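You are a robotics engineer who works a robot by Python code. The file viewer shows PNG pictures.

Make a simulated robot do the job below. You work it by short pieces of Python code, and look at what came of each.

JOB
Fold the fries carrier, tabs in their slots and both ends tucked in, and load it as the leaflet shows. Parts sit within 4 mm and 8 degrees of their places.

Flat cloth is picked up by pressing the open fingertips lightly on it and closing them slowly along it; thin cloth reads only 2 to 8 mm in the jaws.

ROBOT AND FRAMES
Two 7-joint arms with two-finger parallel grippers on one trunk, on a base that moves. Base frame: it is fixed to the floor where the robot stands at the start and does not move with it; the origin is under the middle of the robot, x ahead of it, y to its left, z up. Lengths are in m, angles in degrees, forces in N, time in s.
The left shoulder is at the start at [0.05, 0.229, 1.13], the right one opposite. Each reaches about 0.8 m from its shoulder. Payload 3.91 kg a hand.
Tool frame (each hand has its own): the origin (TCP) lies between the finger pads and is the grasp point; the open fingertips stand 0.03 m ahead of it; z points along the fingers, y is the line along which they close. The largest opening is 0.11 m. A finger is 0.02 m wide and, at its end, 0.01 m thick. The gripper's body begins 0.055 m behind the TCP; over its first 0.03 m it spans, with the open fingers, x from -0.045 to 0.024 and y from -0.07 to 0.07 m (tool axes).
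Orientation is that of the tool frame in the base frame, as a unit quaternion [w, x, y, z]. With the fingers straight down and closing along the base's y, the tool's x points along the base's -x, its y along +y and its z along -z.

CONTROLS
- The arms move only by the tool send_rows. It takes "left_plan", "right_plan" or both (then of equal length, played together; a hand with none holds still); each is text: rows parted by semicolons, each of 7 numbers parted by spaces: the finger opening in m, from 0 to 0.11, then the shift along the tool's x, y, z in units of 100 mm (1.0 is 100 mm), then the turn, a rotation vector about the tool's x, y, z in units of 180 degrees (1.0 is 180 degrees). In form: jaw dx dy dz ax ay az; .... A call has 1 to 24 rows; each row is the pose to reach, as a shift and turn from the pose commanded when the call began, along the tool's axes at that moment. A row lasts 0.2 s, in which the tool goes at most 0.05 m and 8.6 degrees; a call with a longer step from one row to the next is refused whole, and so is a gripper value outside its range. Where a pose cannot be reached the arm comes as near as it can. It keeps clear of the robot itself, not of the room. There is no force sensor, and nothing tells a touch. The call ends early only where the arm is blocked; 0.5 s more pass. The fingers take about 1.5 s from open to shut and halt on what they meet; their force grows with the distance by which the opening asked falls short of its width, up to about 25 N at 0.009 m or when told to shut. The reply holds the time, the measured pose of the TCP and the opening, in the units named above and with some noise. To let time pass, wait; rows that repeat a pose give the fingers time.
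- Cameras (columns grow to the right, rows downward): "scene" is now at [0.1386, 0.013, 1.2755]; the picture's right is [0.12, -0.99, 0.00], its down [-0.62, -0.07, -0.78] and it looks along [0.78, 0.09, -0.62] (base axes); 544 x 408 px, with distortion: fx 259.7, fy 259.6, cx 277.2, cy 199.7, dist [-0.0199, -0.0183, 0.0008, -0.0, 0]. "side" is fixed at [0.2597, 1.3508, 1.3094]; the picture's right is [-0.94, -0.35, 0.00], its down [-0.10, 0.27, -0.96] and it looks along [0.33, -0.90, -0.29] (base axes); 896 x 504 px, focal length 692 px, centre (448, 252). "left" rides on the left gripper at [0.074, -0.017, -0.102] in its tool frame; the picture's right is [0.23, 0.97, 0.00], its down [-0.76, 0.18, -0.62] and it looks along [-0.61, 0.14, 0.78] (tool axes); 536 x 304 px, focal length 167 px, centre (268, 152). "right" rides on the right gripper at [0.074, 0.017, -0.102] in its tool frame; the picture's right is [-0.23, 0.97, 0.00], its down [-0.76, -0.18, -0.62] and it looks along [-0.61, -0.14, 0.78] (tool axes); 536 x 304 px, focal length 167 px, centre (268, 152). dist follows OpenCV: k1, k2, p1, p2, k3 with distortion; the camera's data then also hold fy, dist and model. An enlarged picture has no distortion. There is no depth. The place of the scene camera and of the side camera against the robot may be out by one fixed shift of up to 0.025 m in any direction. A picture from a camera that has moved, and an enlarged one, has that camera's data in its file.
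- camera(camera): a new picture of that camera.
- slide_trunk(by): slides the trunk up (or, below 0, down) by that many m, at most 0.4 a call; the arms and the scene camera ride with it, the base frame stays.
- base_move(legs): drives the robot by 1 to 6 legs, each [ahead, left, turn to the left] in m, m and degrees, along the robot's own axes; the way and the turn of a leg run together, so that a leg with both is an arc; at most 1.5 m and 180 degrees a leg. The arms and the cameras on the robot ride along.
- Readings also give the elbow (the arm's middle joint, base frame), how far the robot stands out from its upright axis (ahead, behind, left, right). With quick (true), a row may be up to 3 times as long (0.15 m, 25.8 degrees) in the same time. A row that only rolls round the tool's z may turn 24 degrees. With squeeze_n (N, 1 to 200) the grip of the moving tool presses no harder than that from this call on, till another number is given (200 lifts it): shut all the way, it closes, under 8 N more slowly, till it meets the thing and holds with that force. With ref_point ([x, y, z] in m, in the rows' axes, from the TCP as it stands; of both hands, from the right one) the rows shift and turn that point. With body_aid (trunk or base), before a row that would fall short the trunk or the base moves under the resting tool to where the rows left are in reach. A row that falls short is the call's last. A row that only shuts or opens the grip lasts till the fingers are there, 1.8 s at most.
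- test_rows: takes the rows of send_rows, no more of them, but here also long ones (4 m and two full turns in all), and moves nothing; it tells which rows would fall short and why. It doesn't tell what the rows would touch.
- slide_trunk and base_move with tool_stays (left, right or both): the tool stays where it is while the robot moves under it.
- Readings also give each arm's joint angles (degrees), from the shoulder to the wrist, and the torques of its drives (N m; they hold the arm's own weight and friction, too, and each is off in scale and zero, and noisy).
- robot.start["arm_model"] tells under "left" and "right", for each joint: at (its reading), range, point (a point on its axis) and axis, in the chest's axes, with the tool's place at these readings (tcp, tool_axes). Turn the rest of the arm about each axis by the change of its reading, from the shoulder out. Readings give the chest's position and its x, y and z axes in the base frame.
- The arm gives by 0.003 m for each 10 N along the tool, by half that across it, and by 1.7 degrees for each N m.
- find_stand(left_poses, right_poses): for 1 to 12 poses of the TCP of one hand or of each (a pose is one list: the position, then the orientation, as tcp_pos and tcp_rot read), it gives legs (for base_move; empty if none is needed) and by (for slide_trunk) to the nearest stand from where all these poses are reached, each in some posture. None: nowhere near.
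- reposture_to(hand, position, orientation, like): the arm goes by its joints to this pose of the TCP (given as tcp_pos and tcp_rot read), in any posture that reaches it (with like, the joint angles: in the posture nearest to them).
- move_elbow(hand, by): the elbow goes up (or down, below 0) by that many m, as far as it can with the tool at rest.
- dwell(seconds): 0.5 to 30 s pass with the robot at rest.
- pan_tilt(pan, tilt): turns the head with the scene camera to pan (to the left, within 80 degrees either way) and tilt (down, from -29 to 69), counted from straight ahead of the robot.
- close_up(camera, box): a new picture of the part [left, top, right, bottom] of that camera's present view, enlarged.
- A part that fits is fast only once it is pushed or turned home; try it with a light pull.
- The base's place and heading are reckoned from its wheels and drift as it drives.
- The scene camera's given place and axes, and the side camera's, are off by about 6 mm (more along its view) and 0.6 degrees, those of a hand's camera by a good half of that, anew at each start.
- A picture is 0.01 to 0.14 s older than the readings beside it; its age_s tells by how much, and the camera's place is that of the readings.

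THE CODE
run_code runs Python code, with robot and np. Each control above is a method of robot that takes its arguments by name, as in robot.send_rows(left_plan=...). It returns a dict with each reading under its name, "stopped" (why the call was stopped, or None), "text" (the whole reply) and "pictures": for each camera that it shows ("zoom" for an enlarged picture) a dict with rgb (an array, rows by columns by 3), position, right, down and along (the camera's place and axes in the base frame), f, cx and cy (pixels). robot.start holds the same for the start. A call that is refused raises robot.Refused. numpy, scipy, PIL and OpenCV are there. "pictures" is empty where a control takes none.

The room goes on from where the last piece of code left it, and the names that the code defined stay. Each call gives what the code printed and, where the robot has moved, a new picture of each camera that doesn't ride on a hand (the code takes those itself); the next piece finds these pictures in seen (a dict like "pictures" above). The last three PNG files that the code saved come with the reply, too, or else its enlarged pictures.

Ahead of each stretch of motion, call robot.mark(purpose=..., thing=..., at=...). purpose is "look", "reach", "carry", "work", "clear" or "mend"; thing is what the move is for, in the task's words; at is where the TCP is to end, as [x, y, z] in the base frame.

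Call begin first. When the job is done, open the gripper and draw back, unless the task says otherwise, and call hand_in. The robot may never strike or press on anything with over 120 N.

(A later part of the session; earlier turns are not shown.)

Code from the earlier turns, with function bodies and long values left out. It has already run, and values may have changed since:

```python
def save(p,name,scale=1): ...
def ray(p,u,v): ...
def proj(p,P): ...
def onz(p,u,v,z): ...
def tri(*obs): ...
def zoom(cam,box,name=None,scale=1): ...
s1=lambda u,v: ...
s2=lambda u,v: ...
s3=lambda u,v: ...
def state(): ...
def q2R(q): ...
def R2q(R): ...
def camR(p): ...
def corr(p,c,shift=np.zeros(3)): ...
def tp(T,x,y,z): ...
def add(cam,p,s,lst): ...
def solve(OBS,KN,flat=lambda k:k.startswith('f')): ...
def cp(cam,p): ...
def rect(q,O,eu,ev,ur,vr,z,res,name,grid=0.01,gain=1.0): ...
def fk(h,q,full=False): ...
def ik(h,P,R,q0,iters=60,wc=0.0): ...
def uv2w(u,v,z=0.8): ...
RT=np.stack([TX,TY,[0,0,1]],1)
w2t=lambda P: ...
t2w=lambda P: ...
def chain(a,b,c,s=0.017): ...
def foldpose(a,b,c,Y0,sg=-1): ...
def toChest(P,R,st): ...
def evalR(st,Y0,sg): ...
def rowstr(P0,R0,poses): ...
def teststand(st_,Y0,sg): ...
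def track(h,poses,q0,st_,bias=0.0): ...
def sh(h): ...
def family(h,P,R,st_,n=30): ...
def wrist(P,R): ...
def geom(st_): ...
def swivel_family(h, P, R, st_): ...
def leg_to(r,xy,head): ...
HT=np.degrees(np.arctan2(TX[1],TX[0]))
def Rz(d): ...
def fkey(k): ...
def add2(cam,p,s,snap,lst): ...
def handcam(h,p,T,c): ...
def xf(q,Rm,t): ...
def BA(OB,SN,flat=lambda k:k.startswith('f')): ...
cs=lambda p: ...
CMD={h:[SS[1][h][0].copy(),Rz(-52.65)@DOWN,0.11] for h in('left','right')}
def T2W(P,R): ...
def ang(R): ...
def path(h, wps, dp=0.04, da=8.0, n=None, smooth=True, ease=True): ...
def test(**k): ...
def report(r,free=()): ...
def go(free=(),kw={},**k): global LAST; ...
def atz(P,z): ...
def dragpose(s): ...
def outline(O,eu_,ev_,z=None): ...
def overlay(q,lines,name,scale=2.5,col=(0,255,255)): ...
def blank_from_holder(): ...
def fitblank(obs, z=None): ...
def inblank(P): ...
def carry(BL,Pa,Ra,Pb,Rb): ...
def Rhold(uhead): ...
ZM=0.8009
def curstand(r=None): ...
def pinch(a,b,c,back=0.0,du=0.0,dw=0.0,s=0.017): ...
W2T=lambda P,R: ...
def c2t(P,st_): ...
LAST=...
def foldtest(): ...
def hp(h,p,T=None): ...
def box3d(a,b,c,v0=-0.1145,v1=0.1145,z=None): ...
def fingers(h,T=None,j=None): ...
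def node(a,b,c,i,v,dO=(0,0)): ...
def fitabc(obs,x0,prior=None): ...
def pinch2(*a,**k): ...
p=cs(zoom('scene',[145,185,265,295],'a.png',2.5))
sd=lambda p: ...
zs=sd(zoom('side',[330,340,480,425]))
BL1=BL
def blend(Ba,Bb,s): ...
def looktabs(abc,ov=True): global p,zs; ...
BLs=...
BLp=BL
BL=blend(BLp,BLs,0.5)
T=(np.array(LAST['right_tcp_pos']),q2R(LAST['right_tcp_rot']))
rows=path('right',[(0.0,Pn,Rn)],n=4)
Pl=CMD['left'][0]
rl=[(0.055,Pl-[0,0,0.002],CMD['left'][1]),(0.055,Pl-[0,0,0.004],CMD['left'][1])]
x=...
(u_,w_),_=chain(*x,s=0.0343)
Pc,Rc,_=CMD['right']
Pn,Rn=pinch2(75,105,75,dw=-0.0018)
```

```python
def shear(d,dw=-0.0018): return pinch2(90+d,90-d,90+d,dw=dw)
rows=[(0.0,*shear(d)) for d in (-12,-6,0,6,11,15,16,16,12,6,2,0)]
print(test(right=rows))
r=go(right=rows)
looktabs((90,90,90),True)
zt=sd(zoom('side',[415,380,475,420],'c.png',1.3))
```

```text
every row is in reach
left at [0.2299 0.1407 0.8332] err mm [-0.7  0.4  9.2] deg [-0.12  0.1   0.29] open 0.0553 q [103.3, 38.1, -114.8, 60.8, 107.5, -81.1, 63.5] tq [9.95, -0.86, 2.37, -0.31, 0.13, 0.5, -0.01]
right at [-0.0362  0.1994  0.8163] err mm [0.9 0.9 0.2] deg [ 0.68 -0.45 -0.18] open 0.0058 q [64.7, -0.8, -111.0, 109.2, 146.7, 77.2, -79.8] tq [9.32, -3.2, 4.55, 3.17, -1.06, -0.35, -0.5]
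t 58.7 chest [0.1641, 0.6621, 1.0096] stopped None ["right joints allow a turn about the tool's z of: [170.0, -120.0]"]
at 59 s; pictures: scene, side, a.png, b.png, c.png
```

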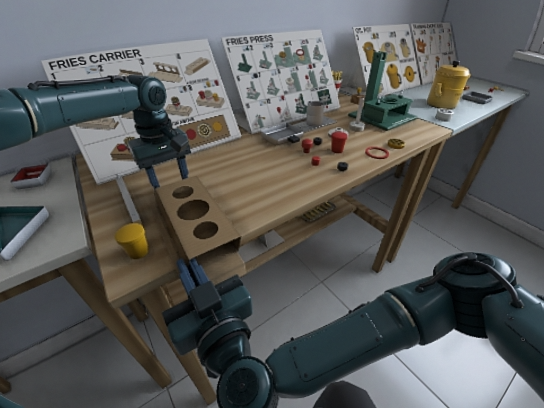

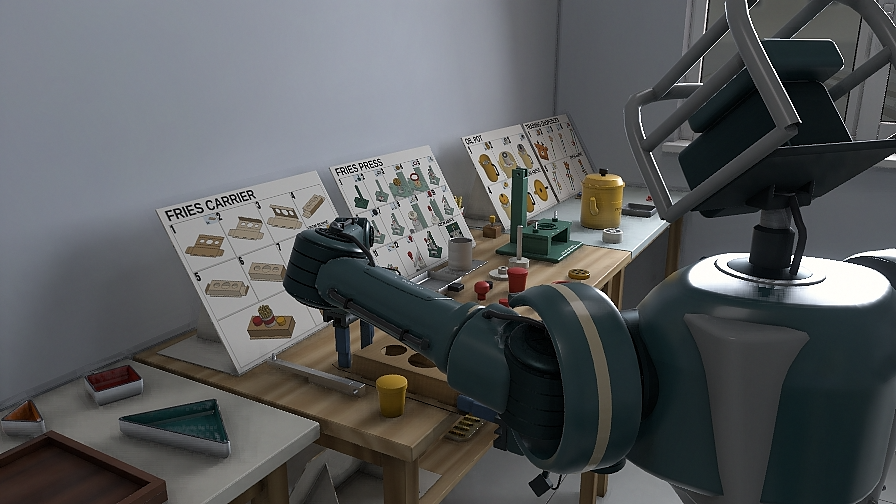

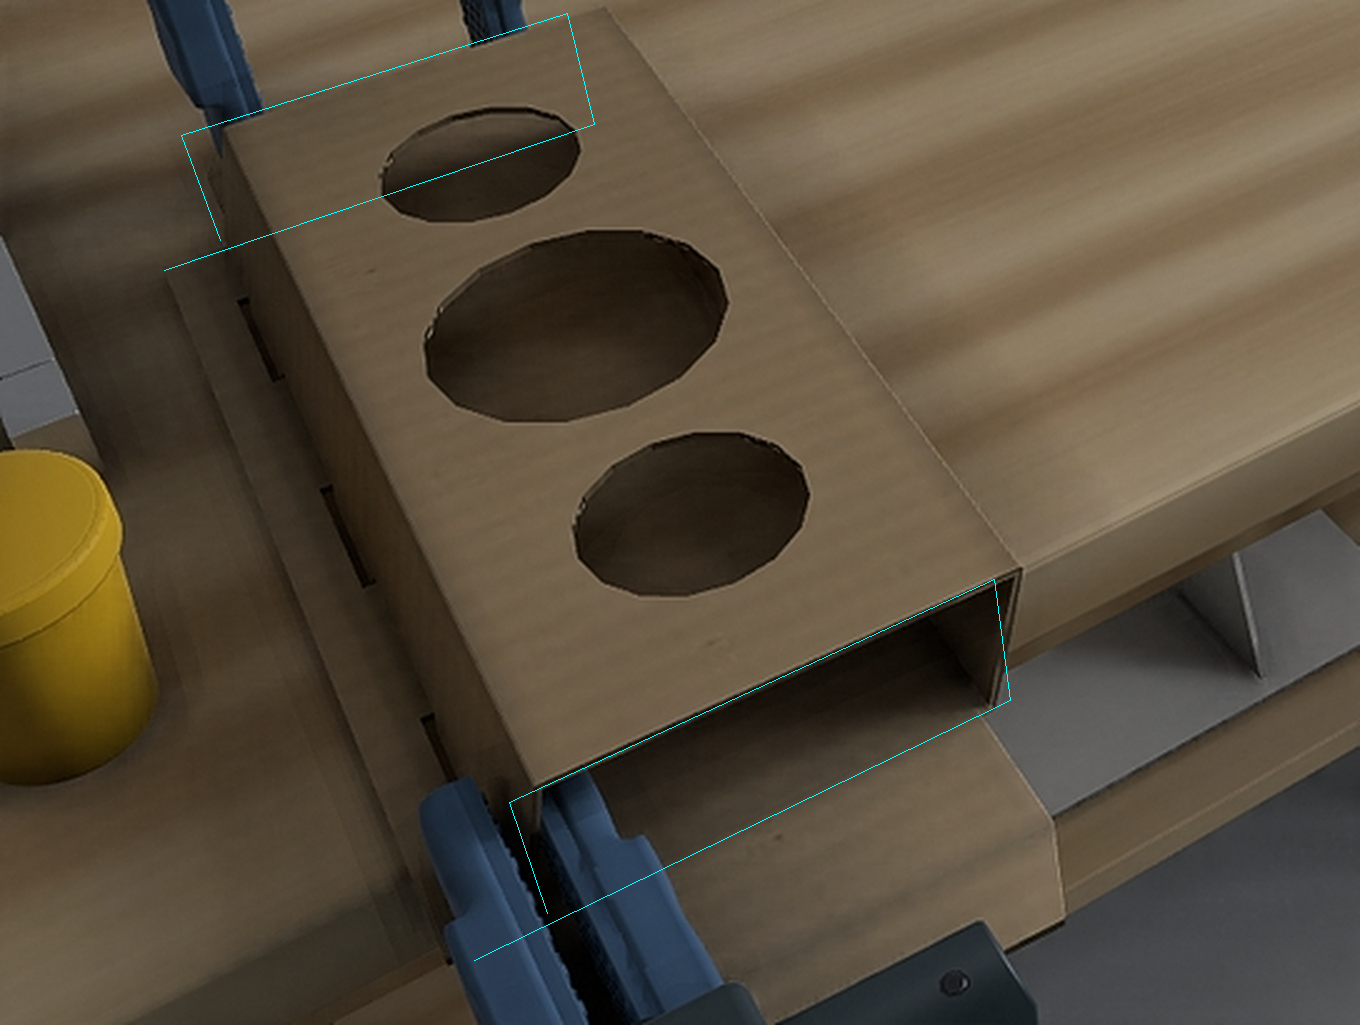

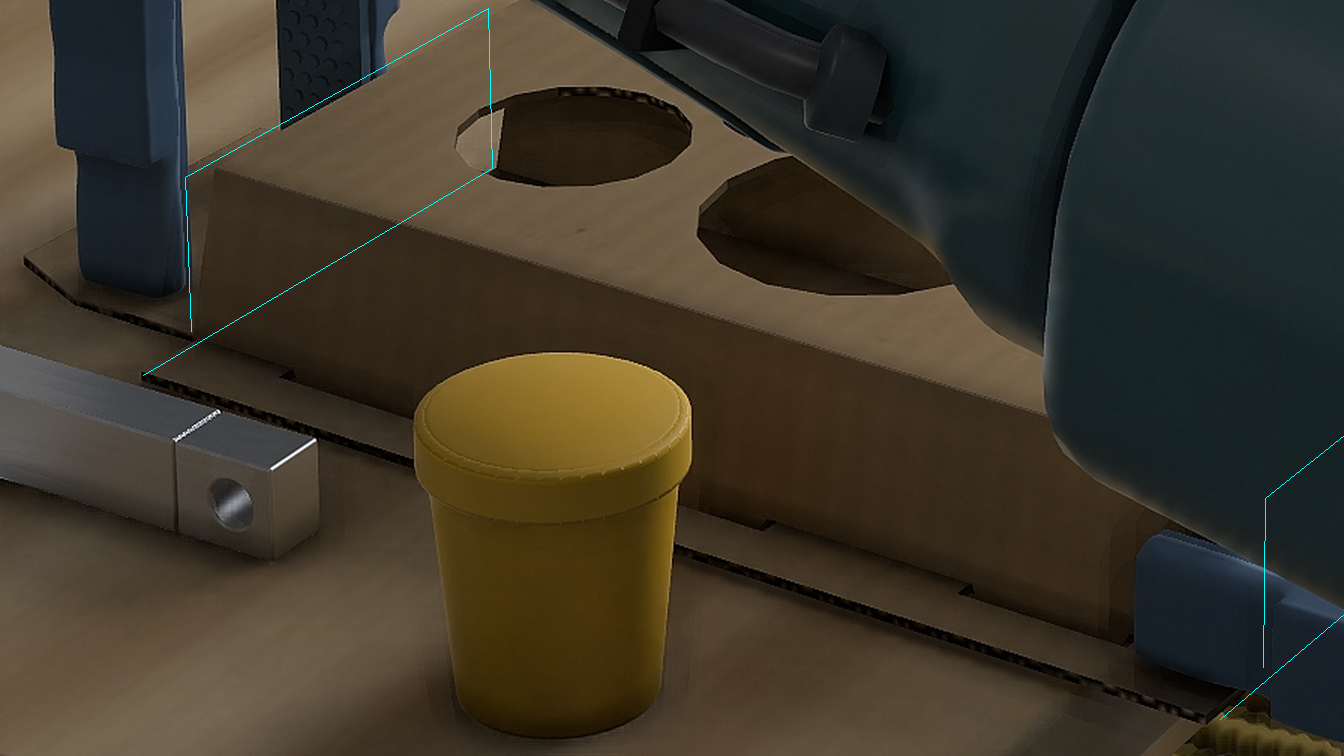

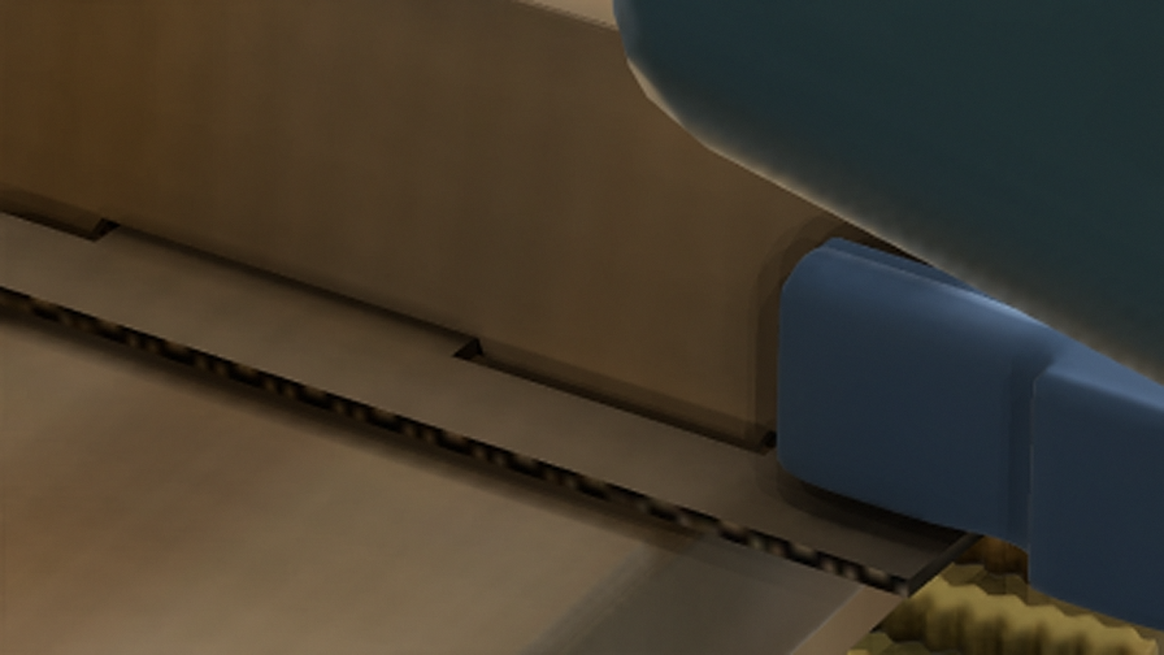

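```python
p=cs(zoom('scene',[145,175,265,285],'a.png',2.5)); zs=sd(zoom('side',[330,335,480,420],'b.png',1.5))
pe=cs(zoom('scene',[175,220,255,280],'c.png',2.5))
for n,o in dict(fl=((p,166/2.5,272/2.5),(zs,141/1.5,373/1.5)),fr=((p,444/2.5,961/2.5),(zs,1208/1.5,715/1.5)),Afar=((p,223/2.5,126/2.5),(zs,215/1.5,169/1.5))).items():
    X,e=tri(*o); print(n,w2t(X),inblank(X),e)
```

```text
fl [0.2038 0.2012 0.8005] [  0.2234 115.0674] [0.0005, 0.0005]
fr [-0.0253  0.2162  0.8041] [  -4.4949 -114.5069] [0.0003, 0.0003]
Afar [0.203  0.1787 0.8332] [ 22.785  115.2599] [0.0002, 0.0002]
at 59 s; pictures: a.png, b.png, c.png
```

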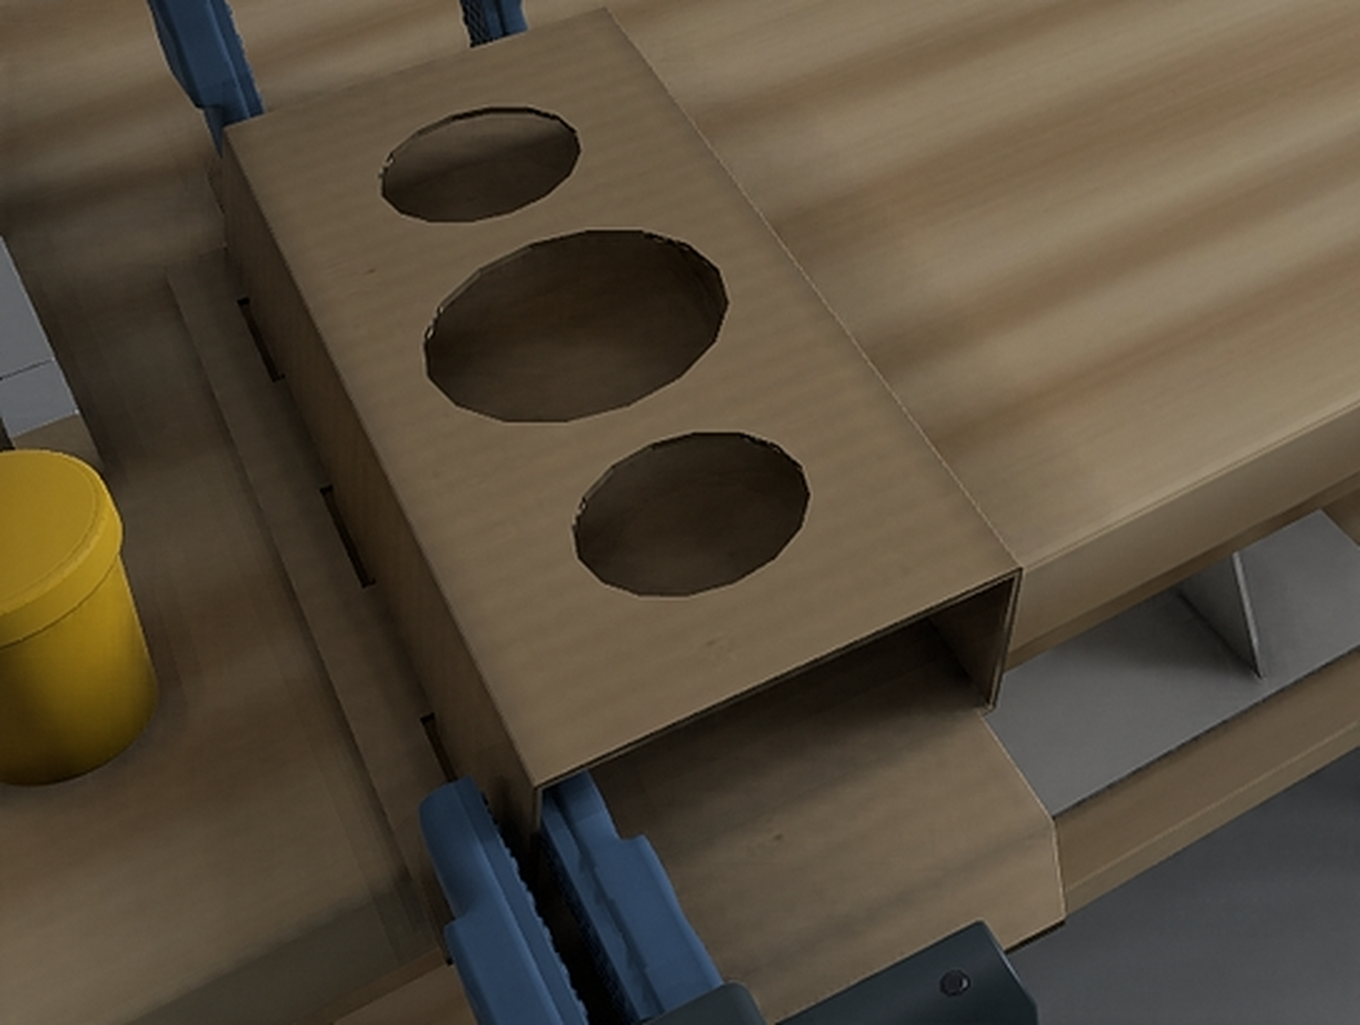

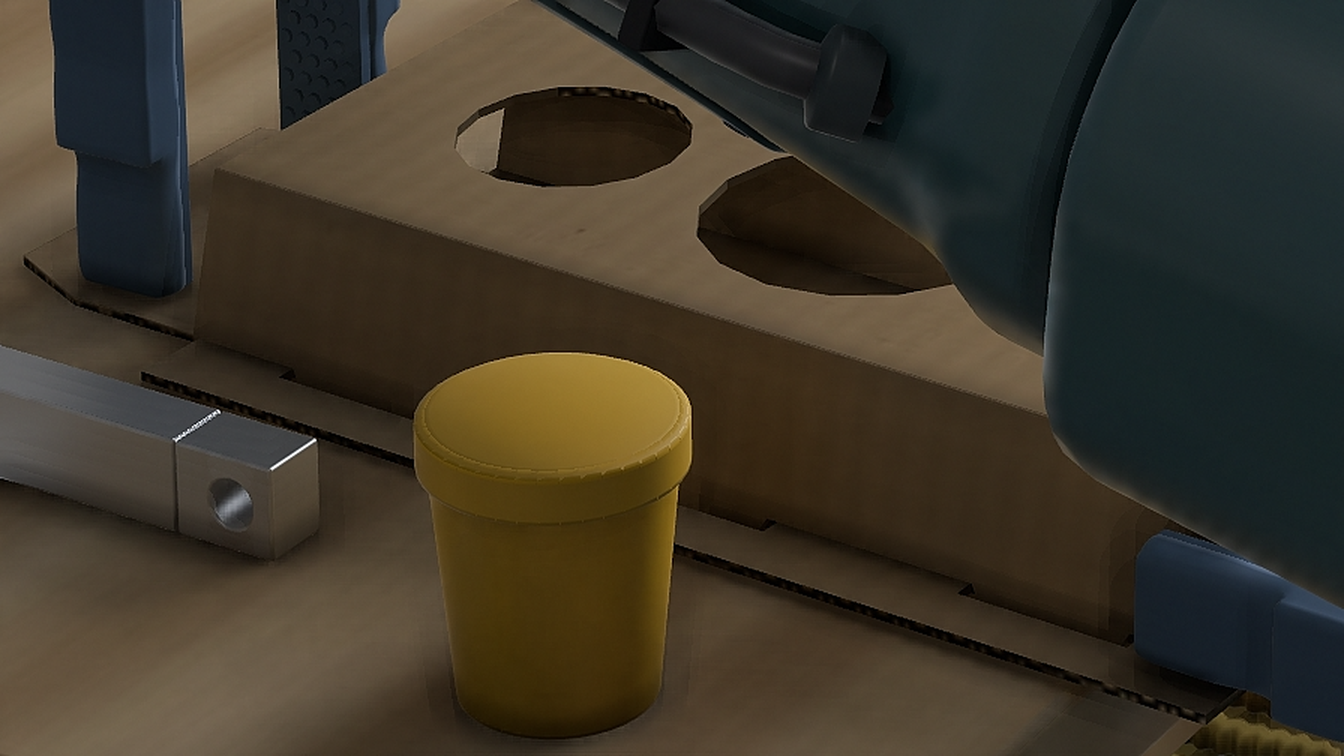

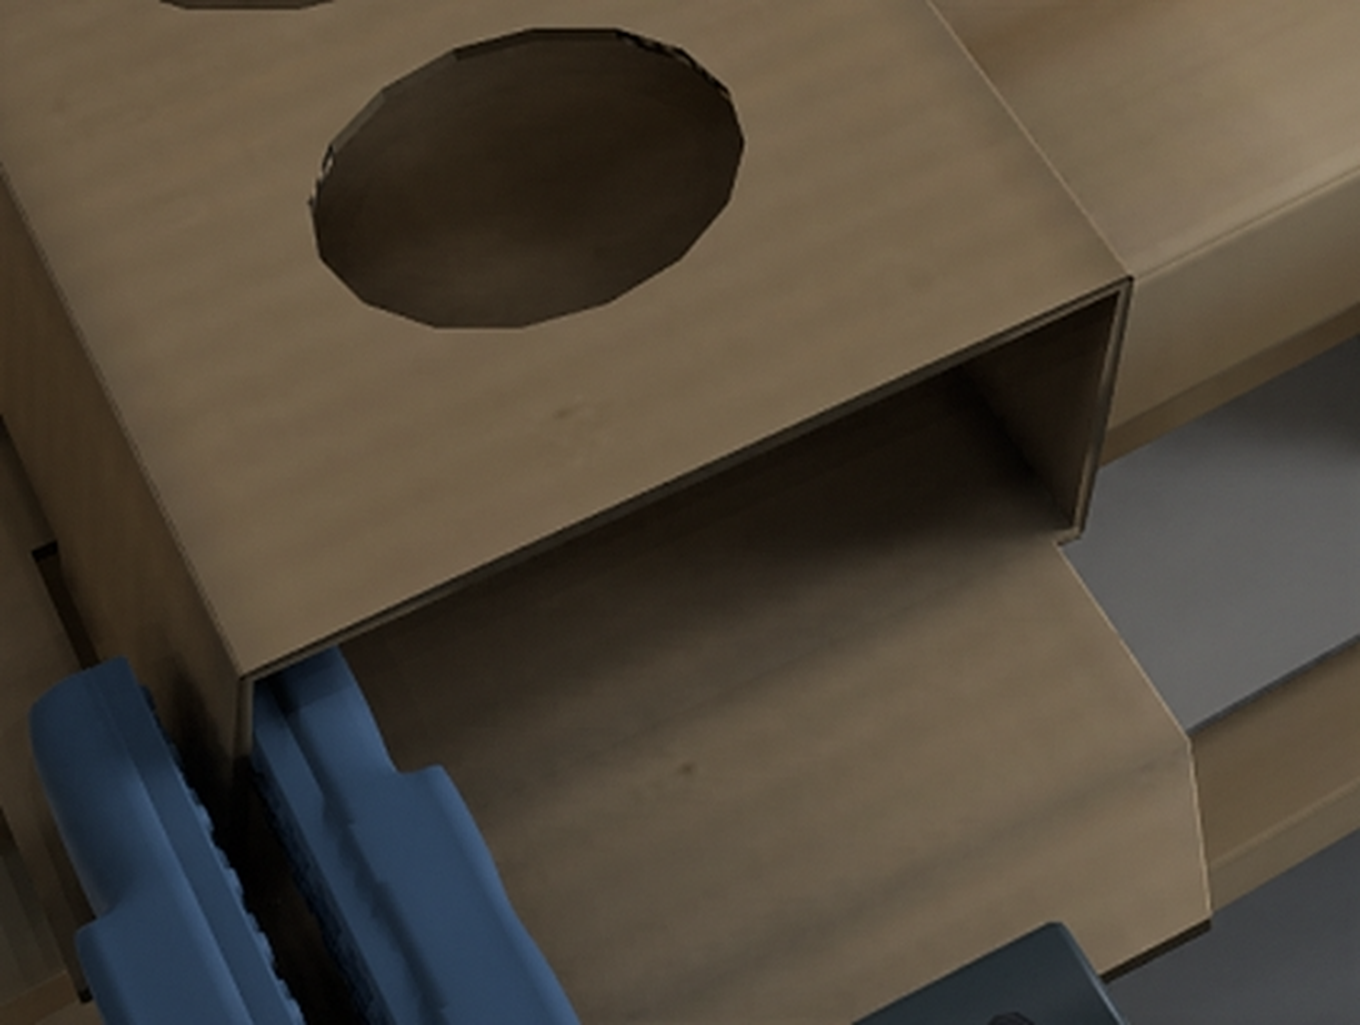

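```python
robot.mark(purpose='mend',thing='fries carrier',at=[float(x) for x in pinch(75,105,75)[0]])
rows=[(0.008,*pinch2(83,97,83,du=-0.002)),(0.014,*pinch2(76,104,76,du=-0.004,dw=0.001)),(0.016,*pinch2(75,105,75,du=-0.004,dw=0.001))]
r=go(right=rows,free=('right',))
p=cs(zoom('scene',[145,175,265,285],'a.png',2.5)); zs=sd(zoom('side',[330,335,480,420],'b.png',1.5))
```

```text
left at [0.2299 0.1407 0.8332] err mm [-0.7  0.4  9.2] deg [-0.11 -0.01  0.29] open 0.0553 q [103.5, 38.1, -114.8, 60.9, 107.4, -81.3, 63.6] tq [9.76, -0.65, 1.96, -0.39, 0.08, 0.48, 0.08]
right at [-0.0368  0.1989  0.8178] err mm [ 0.3  0.8 -0.5] deg [-0.04 -0.14 -0.05] open 0.0181 q [61.5, 0.8, -107.5, 109.8, 145.6, 74.6, -69.5] tq [8.92, -1.75, 5.13, 3.86, -0.8, 0.13, -0.1]
t 59.9 chest [0.1637, 0.6618, 1.0097] stopped None ["right joints allow a turn about the tool's z of: [150.0, -130.0]"]
at 60 s; pictures: scene, side, a.png, b.png
```

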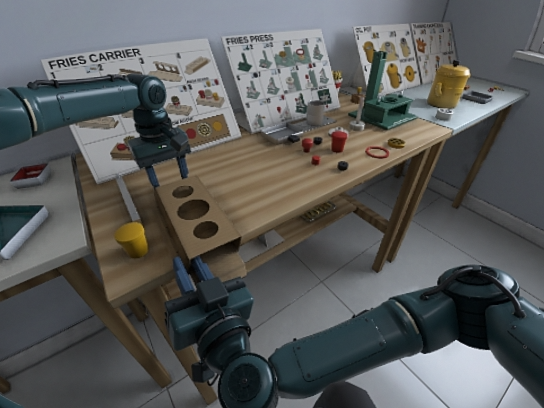

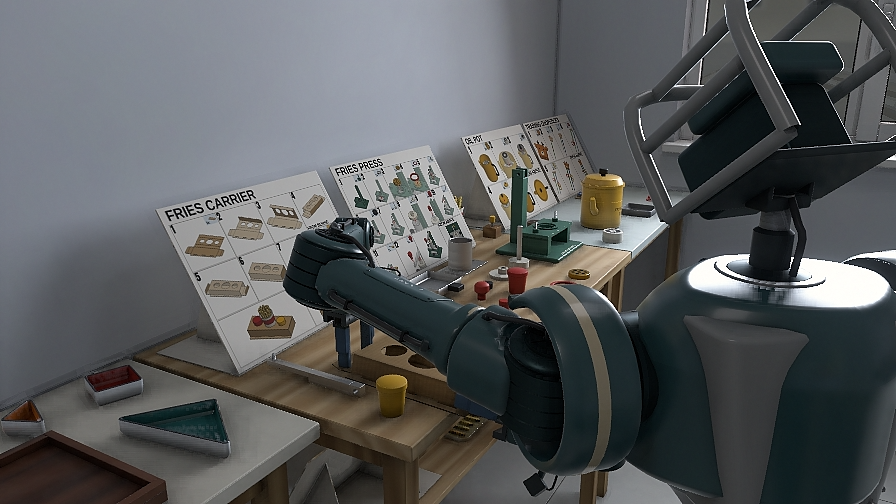

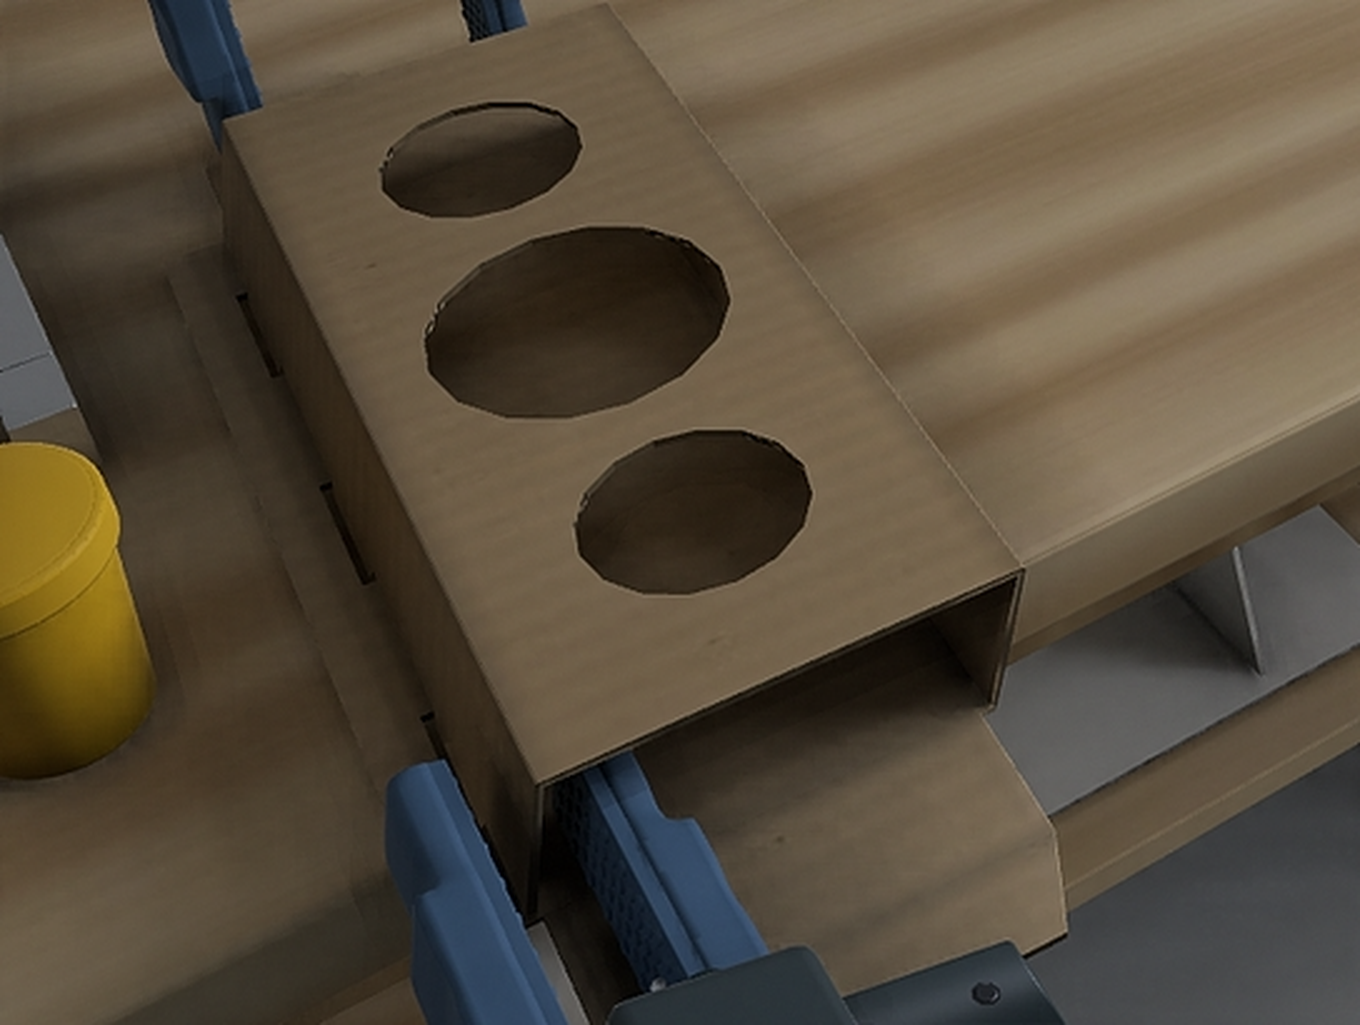

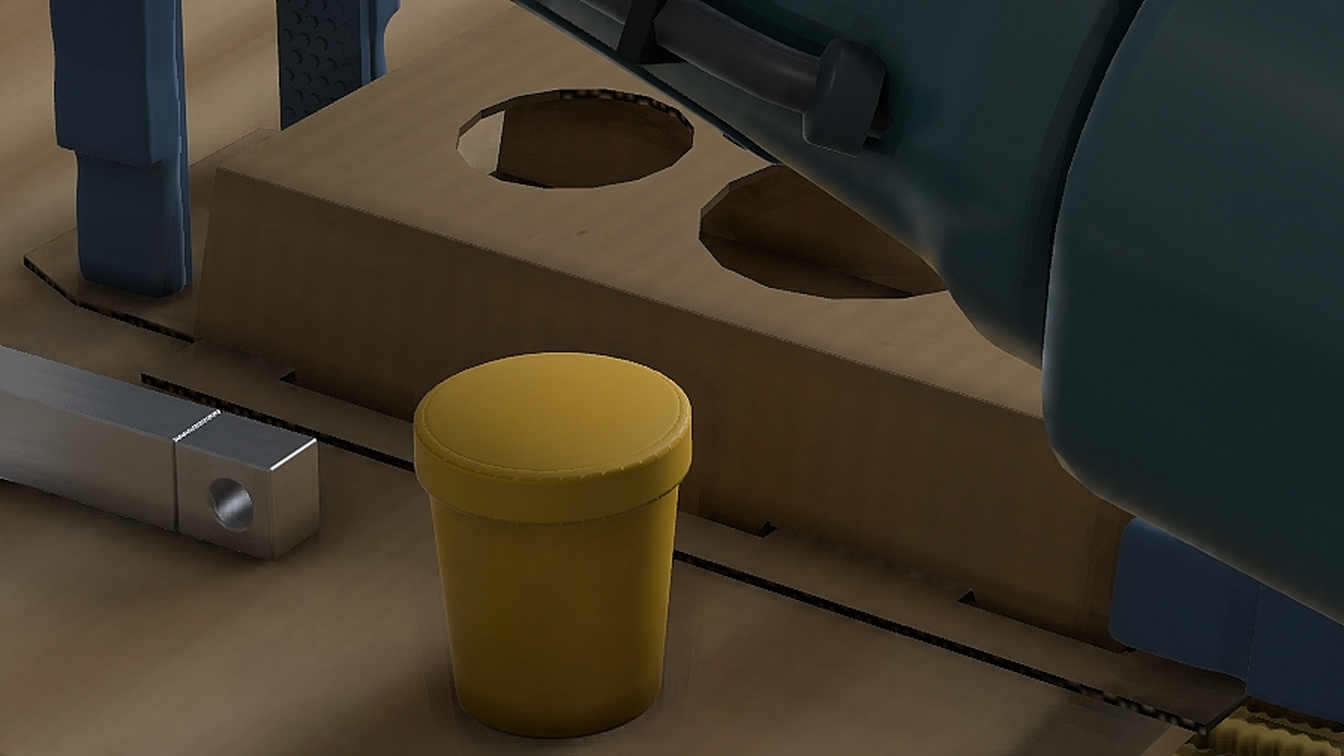

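```python
BLs=fitblank([(zs,1.5,[(0,114.5,141,374),(0,-114.5,1205,727),(11.6,92,278,379),(11.6,-57.5,958,601),(24.5,166,24,257),(16.3,114.5,193,340)])])
BLp=fitblank([(p,2.5,[(11.6,92,235,295),(11.6,17.2,320,486),(11.6,-17.2,362,585),(11.6,-57.5,421,716),(102.7,-114.5,981,714),(102.7,-146,1056,825),(93.8,-166,1067,932),(16.3,-114.5,540,921)])])
BL=blend(BLp,BLs,0.5)
x=fitabc([(zs,1.5,[(3,0.1145,218,171),(4,0.1145,198,333)]),(p,2.5,[(3,-0.1145,540,786),(2,-0.1145,1021,571),(3,0.1145,224,122),(2,0.1145,607,5),(4,-0.1145,534,915)])],[77,104,73.5],[.1,.1,.1])
print(chain(*x,s=0.0343))
uh=np.degrees(np.arctan2(BL[1][1],BL[1][0]))-HT
Ph=BL[0]+0.0645*BL[1]; Rh=Rhold(uh-90)
P0,R0,_=CMD['left']
wl=[(0.055,atz(P0,0.86),R0),(0.075,atz(P0+(Ph-P0)*0.2,0.888),Rz(-15)@R0),(0.11,atz(Ph,0.888),Rh),(0.11,atz(Ph,0.874),Rh)]
rows=path('left',wl); print(len(rows),test(left=rows+[(0.11,atz(Ph,0.824),Rh)]))
```

```text
res mm [[0.3, -0.2], [-0.3, -0.3], [0.1, 0.5], [-0.1, 0.5], [1.0, -0.1], [-0.9, -0.5]]
O table [0.089  0.2093 0.8017] u heading -93.38462281645236
res mm [[-0.1, -0.4], [0.1, 0.1], [-0.7, 0.1], [-0.3, 0.5], [-0.1, -0.2], [-0.5, 0.1], [1.0, -0.3], [0.5, 0.1]]
O table [0.0893 0.2086 0.8017] u heading -93.82431427959035
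abc [ 76.  106.1  74.1] res [ 1. -2.  1. -1. -1.  3.  3.  2. -1.  0. -1. -1. -0.  1. -0.  0.  0.]
(array([ 0.0149, -0.001 ]), np.float64(4.471453309880305))
15 every row is in reach
at 60 s; pictures: scene, side
```

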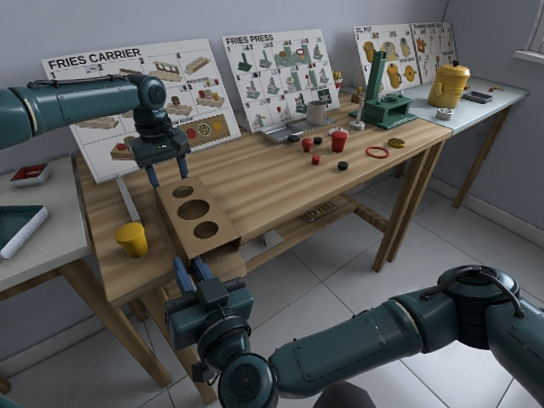

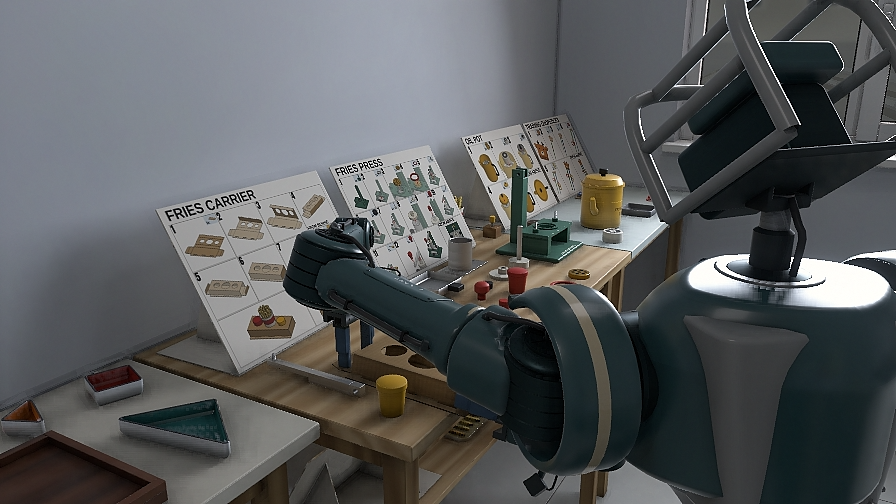

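```python
robot.mark(purpose='mend',thing='fries carrier',at=[float(x) for x in atz(Ph,0.825)])
r=go(left=rows,free=('left','right'))
def circle(P,r_,n=32): return np.array([np.array(P)+r_*np.array([np.cos(a),np.sin(a),0]) for a in np.linspace(0,2*np.pi,n+1)])
def foot(h,z):
    T=(CMD[h][0],CMD[h][1]); j=CMD[h][2]
    return [np.array([atz(tp(T,x,s*(j/2+y),0.03),z) for x,y in ((0.01,0),(0.01,0.015),(-0.01,0.015),(-0.01,0),(0.01,0))]) for s in (1,-1)]
z=hp('left',zoom('left',[100,0,440,200])); overlay(z,foot('left',0.8345)+box3d(76,106,74)[:2],'a.png')
p=cs(zoom('scene',[145,150,285,285])); overlay(p,foot('left',0.8345)+fingers('left'),'b.png',2)
```

```text
left at [0.085  0.1441 0.8723] err mm [-0.1 -0.5 -1.7] deg [ 0.09 -0.08 -0.19] open 0.1097 q [110.8, 46.5, -108.5, 97.8, 103.6, -85.3, -2.1] tq [15.24, -0.58, 7.75, -0.94, 0.18, -0.1, 0.0]
right at [-0.0361  0.1981  0.8157] err mm [ 0.9 -0.1 -2.6] deg [-0.22  0.04 -0.19] open 0.0163 q [61.5, 0.8, -107.5, 109.8, 145.7, 74.6, -69.6] tq [8.96, -2.67, 5.24, 3.72, -1.05, -0.06, -0.04]
t 63.4 chest [0.1642, 0.6611, 1.0082] stopped None ["left joints allow a turn about the tool's z of: [170.0, -180.0]"]
at 63 s; pictures: scene, side, a.png, b.png
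```

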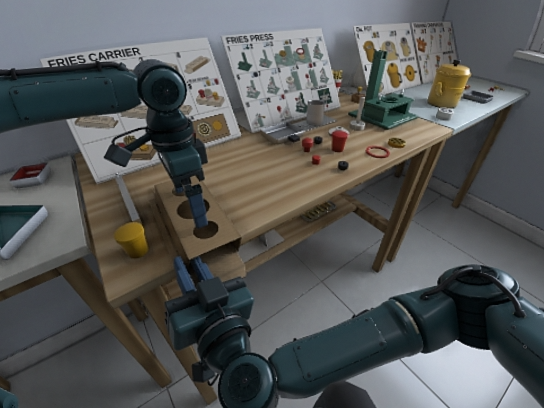

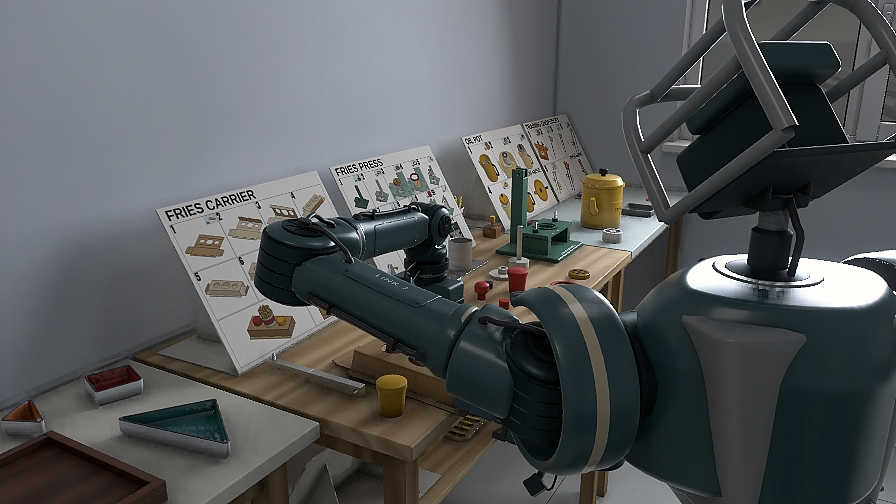

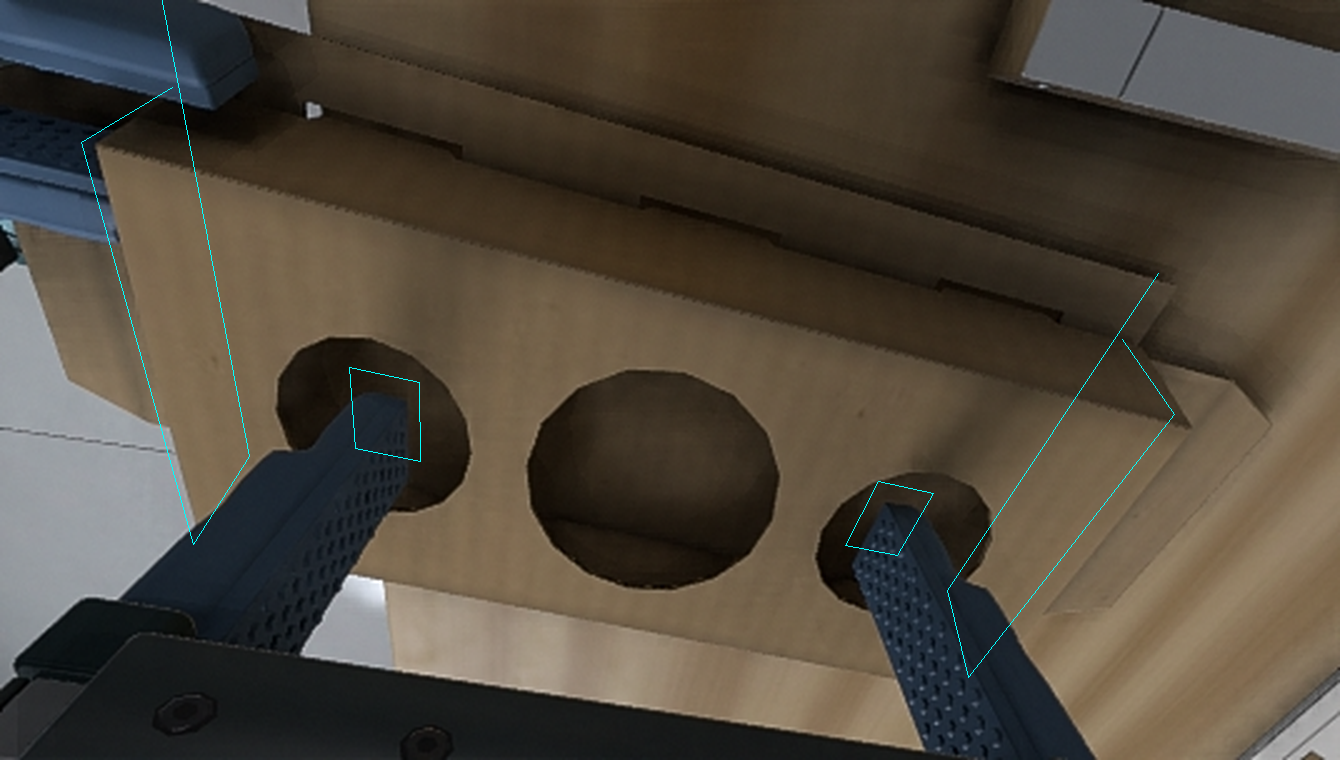

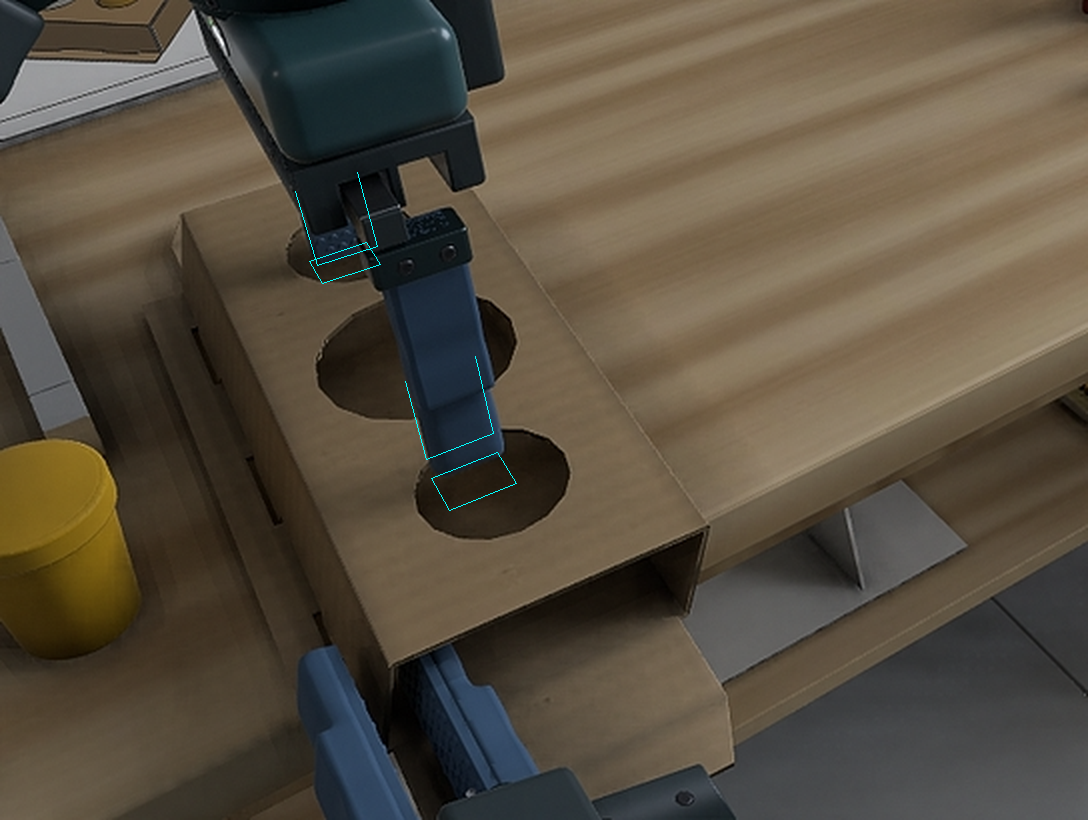

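```python
zs=sd(zoom('side',[320,335,470,420])); overlay(zs,box3d(76,106,74)[:2]+[outline(*BL)],'b.png',1.5)
p=cs(zoom('scene',[145,170,275,290])); overlay(p,box3d(76,106,74)[:2]+[outline(*BL)],'a.png',2.5)
z=hp('left',zoom('left',[300,40,460,200])); overlay(z,[outline(*BL)]+box3d(76,106,74)[:2],'c.png')
```

```text
at 63 s; pictures: b.png, a.png, c.png
```

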